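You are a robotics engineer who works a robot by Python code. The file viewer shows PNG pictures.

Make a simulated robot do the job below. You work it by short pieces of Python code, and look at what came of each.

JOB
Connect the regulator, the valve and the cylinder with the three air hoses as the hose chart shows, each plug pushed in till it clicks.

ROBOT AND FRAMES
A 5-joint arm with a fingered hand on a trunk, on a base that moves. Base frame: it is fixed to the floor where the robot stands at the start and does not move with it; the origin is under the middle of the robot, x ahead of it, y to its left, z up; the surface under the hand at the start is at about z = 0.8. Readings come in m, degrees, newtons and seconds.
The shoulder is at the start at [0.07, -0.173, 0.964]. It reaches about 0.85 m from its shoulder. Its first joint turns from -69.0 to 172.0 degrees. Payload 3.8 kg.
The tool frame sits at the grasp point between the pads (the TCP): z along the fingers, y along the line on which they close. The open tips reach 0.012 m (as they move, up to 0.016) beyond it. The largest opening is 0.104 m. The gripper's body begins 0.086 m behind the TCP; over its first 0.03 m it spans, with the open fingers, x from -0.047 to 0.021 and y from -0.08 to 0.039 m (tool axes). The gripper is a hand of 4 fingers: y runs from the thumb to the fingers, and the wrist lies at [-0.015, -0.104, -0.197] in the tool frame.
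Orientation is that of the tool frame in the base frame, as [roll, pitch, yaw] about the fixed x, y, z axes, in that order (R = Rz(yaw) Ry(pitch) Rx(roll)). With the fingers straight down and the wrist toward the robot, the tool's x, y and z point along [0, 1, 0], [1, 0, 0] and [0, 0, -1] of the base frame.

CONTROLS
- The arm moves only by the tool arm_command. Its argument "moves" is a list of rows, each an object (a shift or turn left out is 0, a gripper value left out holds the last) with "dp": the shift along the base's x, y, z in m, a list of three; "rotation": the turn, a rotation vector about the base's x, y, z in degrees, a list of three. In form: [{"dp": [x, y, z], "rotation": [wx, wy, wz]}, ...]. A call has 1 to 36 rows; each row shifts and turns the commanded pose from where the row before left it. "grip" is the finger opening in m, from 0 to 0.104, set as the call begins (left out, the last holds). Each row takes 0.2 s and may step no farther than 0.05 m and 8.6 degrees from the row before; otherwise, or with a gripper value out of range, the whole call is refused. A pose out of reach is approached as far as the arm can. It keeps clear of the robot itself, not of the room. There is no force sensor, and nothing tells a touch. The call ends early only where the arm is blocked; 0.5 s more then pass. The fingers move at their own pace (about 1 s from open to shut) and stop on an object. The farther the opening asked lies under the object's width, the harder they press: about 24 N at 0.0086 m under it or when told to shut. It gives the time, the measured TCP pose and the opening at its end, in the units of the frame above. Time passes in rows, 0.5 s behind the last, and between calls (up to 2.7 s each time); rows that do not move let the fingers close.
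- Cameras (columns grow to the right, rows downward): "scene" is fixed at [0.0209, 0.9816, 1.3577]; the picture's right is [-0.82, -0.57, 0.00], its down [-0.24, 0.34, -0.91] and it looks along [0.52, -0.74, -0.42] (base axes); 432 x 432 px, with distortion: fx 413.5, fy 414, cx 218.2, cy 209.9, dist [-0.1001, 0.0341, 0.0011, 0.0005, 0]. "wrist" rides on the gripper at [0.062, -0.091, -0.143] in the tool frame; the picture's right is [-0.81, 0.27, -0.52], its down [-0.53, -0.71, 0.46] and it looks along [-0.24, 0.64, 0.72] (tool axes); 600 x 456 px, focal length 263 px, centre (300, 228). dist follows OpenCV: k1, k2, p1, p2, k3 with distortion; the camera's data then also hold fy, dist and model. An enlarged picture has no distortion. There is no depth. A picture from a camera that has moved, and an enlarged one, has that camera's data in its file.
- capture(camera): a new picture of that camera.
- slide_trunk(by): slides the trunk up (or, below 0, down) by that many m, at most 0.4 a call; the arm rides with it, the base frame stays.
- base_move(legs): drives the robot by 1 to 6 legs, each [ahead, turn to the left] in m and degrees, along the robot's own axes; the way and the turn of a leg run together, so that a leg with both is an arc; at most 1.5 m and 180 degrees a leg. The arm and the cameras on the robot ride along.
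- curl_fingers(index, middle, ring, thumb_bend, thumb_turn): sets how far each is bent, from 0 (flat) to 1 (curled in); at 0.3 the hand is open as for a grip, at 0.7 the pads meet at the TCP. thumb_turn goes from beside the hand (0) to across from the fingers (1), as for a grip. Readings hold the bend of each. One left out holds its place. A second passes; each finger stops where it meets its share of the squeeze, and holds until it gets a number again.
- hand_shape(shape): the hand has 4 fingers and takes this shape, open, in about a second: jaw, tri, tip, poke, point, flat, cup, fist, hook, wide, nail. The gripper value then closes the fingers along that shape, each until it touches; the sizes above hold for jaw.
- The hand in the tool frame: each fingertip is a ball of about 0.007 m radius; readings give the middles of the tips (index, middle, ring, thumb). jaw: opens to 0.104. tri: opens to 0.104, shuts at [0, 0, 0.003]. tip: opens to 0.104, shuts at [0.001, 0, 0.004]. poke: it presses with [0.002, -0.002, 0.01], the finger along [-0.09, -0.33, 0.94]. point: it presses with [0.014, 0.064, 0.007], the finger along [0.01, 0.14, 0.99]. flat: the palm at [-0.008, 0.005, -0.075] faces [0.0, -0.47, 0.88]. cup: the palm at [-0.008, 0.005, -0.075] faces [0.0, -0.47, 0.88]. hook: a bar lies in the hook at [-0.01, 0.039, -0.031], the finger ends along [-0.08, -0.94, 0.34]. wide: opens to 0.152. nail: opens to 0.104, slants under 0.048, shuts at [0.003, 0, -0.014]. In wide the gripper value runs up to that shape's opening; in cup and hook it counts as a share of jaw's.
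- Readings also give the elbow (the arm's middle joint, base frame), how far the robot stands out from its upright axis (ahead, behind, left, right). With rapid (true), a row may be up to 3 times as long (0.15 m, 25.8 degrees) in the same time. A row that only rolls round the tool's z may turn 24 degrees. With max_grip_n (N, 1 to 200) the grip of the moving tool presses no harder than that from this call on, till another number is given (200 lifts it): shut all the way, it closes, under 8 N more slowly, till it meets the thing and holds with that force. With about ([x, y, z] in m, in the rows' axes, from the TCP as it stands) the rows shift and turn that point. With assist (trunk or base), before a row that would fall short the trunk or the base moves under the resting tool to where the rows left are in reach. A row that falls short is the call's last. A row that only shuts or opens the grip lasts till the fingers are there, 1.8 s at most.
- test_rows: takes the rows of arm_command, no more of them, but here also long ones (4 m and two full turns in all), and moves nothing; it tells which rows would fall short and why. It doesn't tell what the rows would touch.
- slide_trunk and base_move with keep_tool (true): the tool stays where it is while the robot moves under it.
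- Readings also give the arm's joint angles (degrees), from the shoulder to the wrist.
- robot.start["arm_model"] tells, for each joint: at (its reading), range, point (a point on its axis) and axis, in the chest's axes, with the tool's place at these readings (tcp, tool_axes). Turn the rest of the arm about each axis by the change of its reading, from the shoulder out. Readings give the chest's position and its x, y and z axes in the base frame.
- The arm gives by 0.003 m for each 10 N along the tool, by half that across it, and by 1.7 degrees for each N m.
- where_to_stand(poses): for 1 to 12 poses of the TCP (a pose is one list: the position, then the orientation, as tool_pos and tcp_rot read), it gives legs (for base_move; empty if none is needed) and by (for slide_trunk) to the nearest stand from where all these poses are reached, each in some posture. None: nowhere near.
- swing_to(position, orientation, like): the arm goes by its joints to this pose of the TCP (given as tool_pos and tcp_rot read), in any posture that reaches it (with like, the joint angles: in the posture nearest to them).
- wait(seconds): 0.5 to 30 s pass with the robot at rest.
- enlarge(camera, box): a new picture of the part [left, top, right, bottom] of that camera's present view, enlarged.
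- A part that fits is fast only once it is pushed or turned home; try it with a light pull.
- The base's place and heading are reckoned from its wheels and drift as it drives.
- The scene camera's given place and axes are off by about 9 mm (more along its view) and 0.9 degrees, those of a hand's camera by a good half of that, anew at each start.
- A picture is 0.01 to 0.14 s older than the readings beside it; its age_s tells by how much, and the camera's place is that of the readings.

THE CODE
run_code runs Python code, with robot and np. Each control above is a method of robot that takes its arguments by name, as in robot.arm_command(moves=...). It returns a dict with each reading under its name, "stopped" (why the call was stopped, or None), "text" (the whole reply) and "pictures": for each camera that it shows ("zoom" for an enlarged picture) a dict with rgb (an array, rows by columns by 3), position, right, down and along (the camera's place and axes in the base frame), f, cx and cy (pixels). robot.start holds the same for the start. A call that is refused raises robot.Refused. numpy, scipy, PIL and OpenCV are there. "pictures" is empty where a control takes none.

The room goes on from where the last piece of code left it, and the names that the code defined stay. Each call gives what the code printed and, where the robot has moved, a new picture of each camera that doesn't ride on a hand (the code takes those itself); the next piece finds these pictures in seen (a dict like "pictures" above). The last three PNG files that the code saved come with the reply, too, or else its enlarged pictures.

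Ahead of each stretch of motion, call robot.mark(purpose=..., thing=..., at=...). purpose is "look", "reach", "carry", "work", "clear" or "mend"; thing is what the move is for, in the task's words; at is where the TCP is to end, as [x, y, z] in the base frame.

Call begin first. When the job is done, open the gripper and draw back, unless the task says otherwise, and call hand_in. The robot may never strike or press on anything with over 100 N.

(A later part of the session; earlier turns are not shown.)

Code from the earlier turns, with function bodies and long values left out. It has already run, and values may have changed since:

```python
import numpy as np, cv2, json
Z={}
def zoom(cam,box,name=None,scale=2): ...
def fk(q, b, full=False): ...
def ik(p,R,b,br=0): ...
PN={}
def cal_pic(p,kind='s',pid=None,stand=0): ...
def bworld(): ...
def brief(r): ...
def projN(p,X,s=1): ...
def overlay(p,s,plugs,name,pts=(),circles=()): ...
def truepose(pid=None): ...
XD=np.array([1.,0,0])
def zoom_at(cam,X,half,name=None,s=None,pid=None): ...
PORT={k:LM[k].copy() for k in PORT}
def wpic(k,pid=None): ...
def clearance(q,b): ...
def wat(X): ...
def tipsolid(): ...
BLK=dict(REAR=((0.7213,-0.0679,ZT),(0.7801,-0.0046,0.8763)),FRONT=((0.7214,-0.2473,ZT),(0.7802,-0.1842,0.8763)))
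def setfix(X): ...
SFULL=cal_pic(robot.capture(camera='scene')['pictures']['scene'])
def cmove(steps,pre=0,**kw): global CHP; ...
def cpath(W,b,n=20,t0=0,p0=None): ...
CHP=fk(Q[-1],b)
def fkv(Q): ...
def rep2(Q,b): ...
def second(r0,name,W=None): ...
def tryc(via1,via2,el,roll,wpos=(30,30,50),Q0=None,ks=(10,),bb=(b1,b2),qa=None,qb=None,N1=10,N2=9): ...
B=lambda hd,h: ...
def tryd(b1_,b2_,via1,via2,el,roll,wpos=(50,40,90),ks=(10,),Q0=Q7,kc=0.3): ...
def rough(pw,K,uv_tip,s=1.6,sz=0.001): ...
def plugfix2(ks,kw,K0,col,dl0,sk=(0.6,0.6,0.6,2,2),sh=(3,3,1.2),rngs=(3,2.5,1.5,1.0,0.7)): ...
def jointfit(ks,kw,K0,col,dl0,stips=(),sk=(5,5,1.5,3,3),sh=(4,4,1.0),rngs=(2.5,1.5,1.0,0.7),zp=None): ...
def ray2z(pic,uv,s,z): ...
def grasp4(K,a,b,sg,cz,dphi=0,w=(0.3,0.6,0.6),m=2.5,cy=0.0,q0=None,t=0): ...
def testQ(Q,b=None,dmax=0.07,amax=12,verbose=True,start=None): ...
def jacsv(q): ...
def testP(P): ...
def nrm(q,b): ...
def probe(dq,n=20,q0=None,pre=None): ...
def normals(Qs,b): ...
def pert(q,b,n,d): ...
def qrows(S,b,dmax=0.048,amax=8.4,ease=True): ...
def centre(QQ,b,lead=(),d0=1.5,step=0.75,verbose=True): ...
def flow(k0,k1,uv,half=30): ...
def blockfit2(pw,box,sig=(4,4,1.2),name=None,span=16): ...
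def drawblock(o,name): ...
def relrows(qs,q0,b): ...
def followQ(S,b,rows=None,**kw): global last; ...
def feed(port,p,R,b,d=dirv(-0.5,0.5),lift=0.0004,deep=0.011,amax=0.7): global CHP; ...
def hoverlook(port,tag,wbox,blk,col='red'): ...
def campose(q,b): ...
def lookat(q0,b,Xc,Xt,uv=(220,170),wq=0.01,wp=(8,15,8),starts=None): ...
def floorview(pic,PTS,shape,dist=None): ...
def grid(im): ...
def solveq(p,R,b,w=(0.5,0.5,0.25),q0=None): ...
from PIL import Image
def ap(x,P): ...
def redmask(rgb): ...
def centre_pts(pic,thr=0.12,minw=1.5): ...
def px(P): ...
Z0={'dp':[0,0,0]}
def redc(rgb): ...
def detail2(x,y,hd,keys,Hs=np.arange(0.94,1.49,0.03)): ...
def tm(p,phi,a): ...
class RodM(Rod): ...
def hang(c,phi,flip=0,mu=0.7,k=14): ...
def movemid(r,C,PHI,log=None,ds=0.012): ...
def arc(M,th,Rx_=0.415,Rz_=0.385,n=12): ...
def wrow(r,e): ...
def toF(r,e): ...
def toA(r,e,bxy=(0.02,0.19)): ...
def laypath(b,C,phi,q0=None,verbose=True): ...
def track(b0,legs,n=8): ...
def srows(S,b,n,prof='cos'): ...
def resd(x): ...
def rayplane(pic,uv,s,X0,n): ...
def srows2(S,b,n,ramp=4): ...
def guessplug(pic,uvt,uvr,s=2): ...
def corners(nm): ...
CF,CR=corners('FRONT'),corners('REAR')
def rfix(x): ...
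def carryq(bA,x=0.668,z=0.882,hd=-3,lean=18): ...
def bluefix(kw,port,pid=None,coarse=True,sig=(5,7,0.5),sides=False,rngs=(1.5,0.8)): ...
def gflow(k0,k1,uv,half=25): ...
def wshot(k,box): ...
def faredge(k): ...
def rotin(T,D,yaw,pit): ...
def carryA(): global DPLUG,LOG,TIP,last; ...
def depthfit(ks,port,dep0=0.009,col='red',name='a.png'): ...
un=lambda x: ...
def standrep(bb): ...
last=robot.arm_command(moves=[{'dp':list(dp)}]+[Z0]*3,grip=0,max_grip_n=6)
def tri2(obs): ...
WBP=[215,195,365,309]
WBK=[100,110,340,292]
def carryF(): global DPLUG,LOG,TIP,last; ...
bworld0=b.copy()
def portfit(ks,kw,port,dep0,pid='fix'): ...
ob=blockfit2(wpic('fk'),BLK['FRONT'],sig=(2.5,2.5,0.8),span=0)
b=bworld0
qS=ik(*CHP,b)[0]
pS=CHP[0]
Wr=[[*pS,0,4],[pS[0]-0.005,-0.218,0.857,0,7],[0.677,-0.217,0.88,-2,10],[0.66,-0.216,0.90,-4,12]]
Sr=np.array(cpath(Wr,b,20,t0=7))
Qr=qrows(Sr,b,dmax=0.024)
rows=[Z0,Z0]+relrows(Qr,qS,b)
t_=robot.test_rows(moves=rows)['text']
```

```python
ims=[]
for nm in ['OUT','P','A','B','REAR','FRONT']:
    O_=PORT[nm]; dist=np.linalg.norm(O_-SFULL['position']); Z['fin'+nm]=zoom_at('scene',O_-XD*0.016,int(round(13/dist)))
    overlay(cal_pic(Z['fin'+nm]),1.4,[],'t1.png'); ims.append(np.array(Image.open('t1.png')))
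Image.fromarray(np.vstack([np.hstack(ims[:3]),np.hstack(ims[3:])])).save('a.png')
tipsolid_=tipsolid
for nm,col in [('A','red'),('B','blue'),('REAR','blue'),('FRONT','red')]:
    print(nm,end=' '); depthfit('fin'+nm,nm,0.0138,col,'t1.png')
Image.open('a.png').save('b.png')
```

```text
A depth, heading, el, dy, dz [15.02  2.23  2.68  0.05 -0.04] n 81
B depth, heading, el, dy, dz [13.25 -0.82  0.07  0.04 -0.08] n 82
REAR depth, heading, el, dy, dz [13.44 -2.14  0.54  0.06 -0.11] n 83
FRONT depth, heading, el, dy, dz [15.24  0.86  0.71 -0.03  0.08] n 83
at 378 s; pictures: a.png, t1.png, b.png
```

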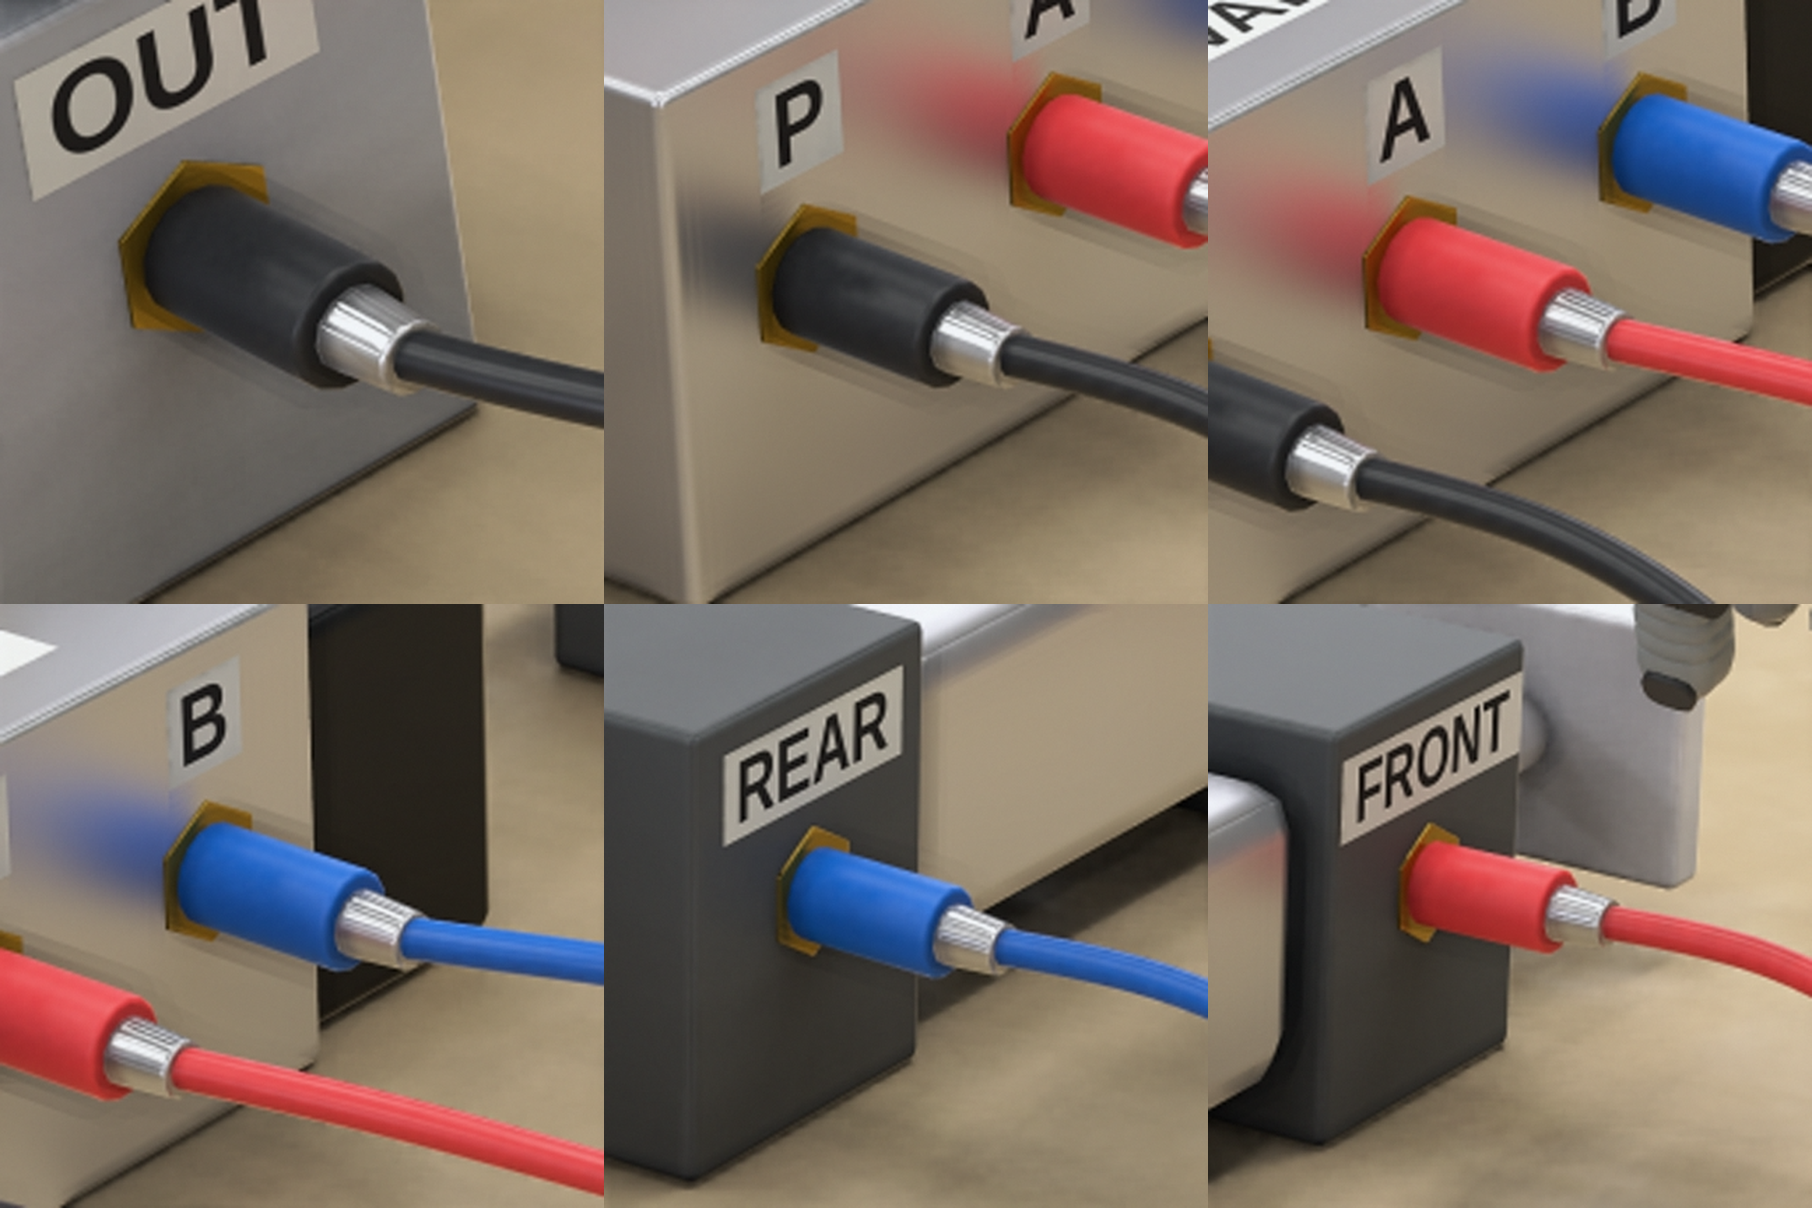

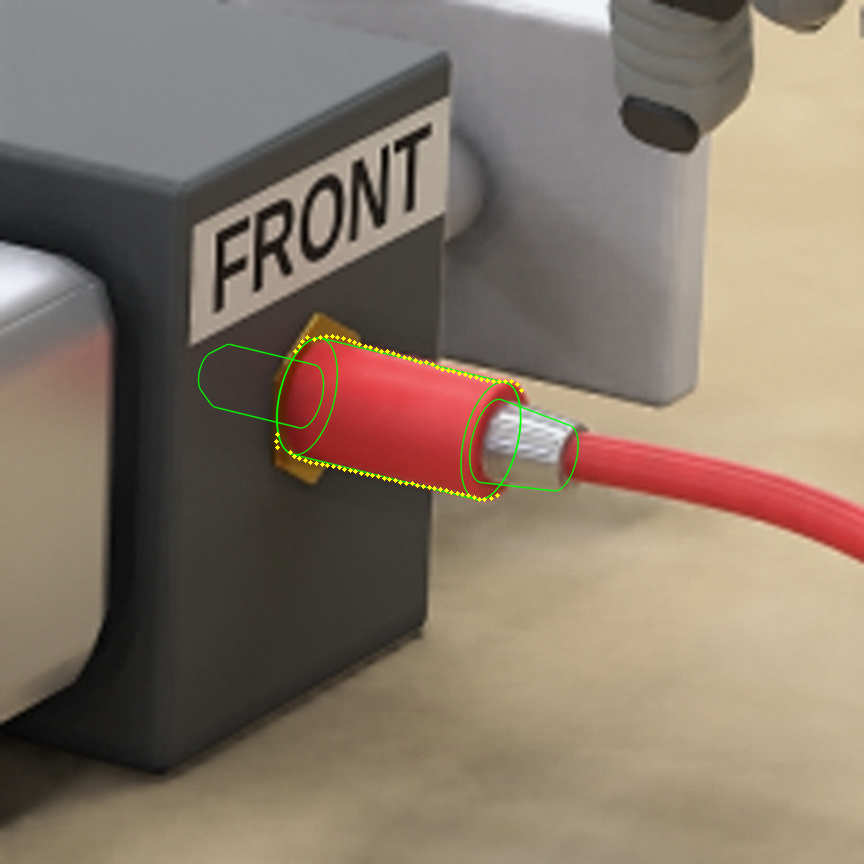

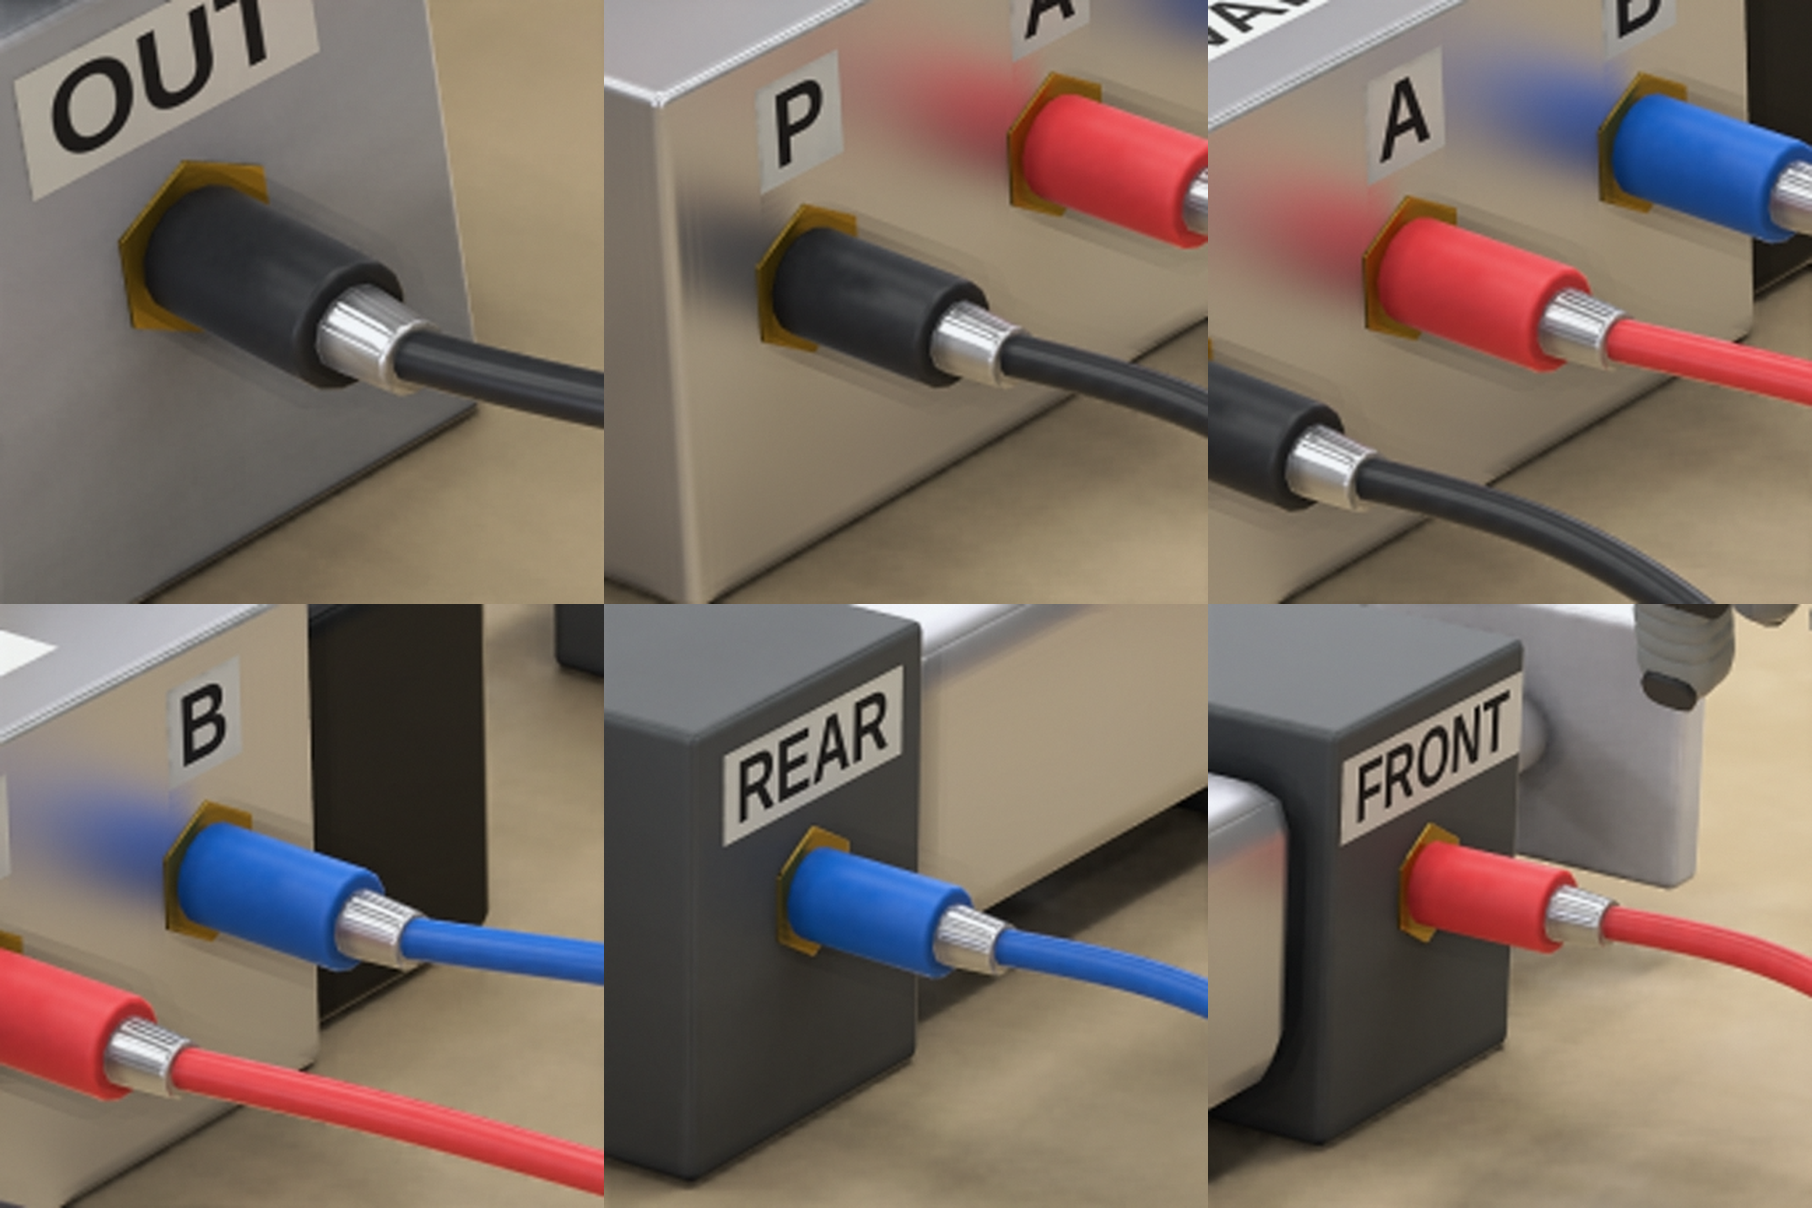

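```python
Z['fk7']=zoom('wrist',[90,110,330,292]); PN.pop('fix',None); ob=blockfit2(wpic('fk7'),BLK['FRONT'],sig=(2.5,2.5,0.8),span=0); print(ob['dl'],ob['n'],ob['rms']); setfix(truepose()[0]+ob['dl'])
overlay(wpic('wF6','fix'),1.8,[(PORT['FRONT']+XD*0.0138,XD)],'a.png',pts=[CF[(0,1,1)],CF[(0,0,0)]],circles=[(PORT['FRONT'],XD,0.0105)]); PN.pop('fix',None)
Image.fromarray(np.hstack([np.array(Image.fromarray(Z[k]['rgb']).resize((900,684),Image.LANCZOS)) for k in ('wc_b','wF6')])).save('b.png')
```

```text
[ 0.     -0.      0.0003] 59 0.8873782164924727
at 378 s; pictures: a.png, b.png
```

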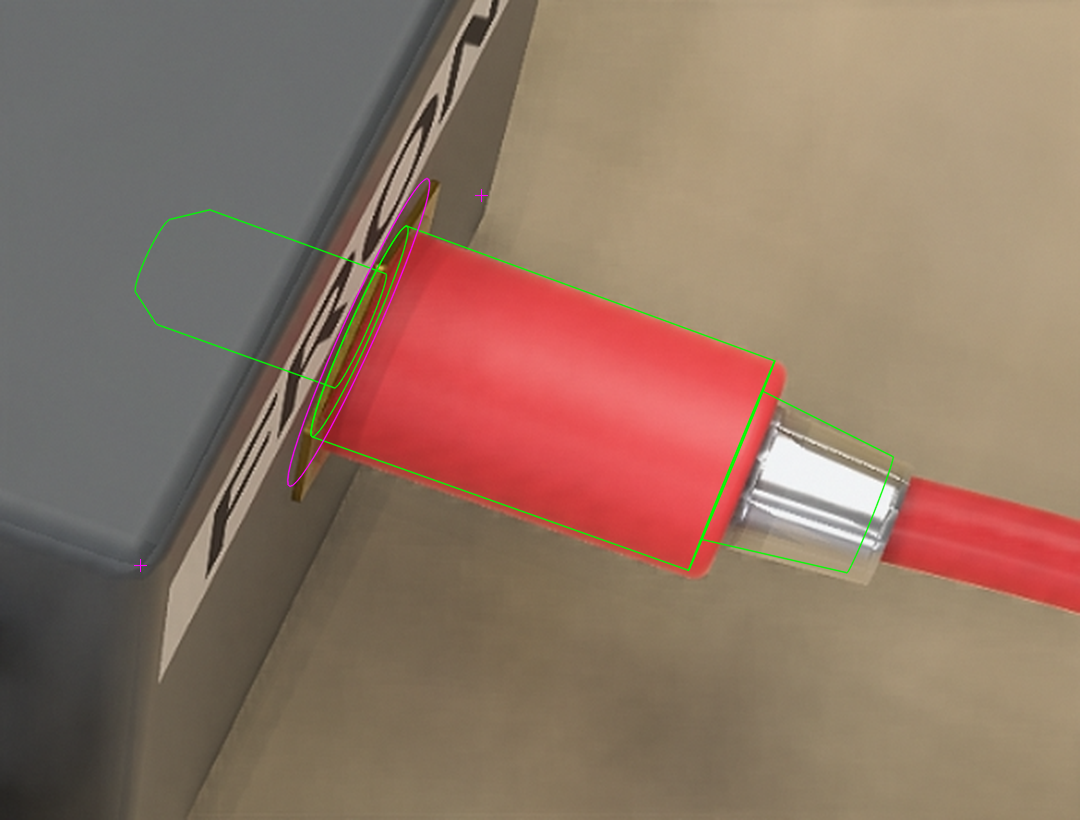

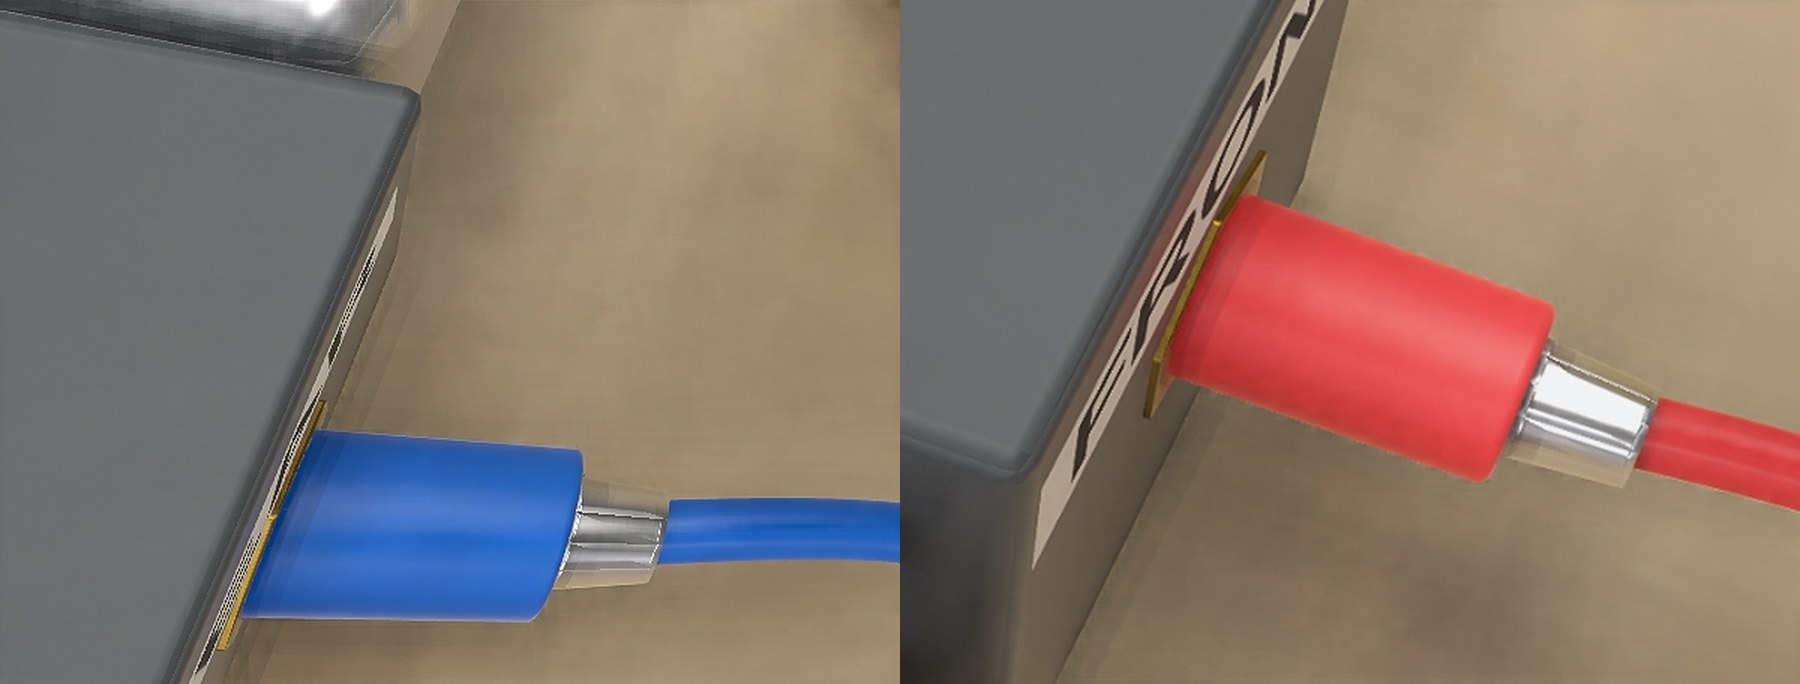

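```python
b=bworld(); qEnd=np.array([10,44,108,-100,104.]); S2=np.array([Sr[-1]+(qEnd-Sr[-1])*t for t in np.linspace(0,1,40)]); Q2=qrows(S2,b,dmax=0.04); rep2(Q2,b); rows2=relrows(Q2,S2[0],b)
t_=robot.test_rows(moves=rows2)['text']; print(t_[:40])
if t_.startswith('every') and min(clearance(q,b).min() for q in S2)>0.045:
    robot.mark(purpose='clear',thing='the connected air hoses',at=wat(fk(qEnd,b)[0]))
    followQ(S2,b,rows2,grip=0.104,max_grip_n=200); brief(last)
    last=robot.wait(seconds=3)
    Z['end']=zoom('scene',[25,60,345,320],'a.png',2.2)
    for nm in ['OUT','P','A','B','REAR','FRONT']:
        O_=PORT[nm]; dist=np.linalg.norm(O_-SFULL['position']); Z['fin2'+nm]=zoom_at('scene',O_-XD*0.016,int(round(13/dist)))
        u_=projN(cal_pic(Z['fin'+nm]),O_-XD*0.029)[0]; print(nm,'shift since the last look, px',gflow('fin'+nm,'fin2'+nm,tuple(u_),30))
```

```text
[ 15.  41.  81. -95. 104.] [ 0.666 -0.206  0.914] [-2. 14. -1.] elbow [ 0.33 -0.14  1.08] clear 0.052
[ 14.  42.  89. -96. 104.] [ 0.671 -0.186  0.942] [ 2. 17. -2.] elbow [ 0.32 -0.15  1.08] clear 0.066
[ 12.  43.  97. -98. 104.] [ 0.673 -0.164  0.97 ] [ 7. 21. -3.] elbow [ 0.32 -0.15  1.08] clear 0.088
[ 11.  44. 104. -99. 104.] [ 0.67  -0.141  0.996] [11. 24. -4.] elbow [ 0.31 -0.16  1.08] clear 0.114
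[  10.   44.  108. -100.  104.] [ 0.666 -0.13   1.009] [13. 25. -4.] elbow [ 0.31 -0.16  1.08] clear 0.127
every row is in reach
fingertips at the 
stopped None | t 379.3 | world [ 0.6643 -0.1295  1.0092] [13.  25.1 -3.9] | open 0.1039 | q [  10.4   43.9  108.2 -101.   103.7] | h 1.3175
   tips [[0.0089, 0.0588, 0.003], [-0.0082, 0.0593, 0.0041], [-0.0258, -0.0072, -0.0553], [-0.0004, -0.0612, 0.0019]] [0.3, 0.3, 0.95, 0.3, 0.97]
OUT shift since the last look, px [-0.05  0.03]
P shift since the last look, px [0.01 0.05]
A shift since the last look, px [-0.    0.01]
B shift since the last look, px [0.   0.06]
REAR shift since the last look, px [0.04 0.  ]
FRONT shift since the last look, px [0.09 0.03]
at 382 s; pictures: scene, a.png
```

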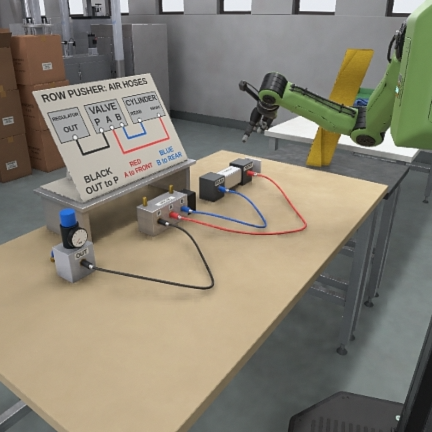

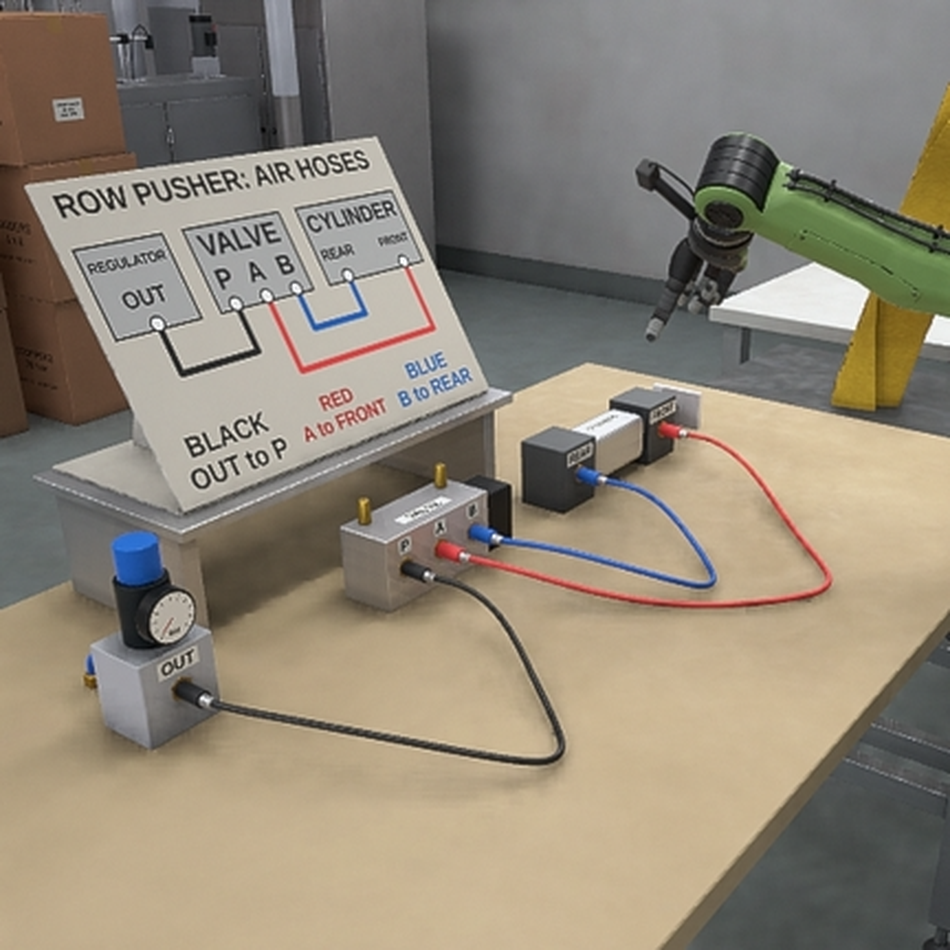

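Request:
hand_in()

```text
Handed in.
```

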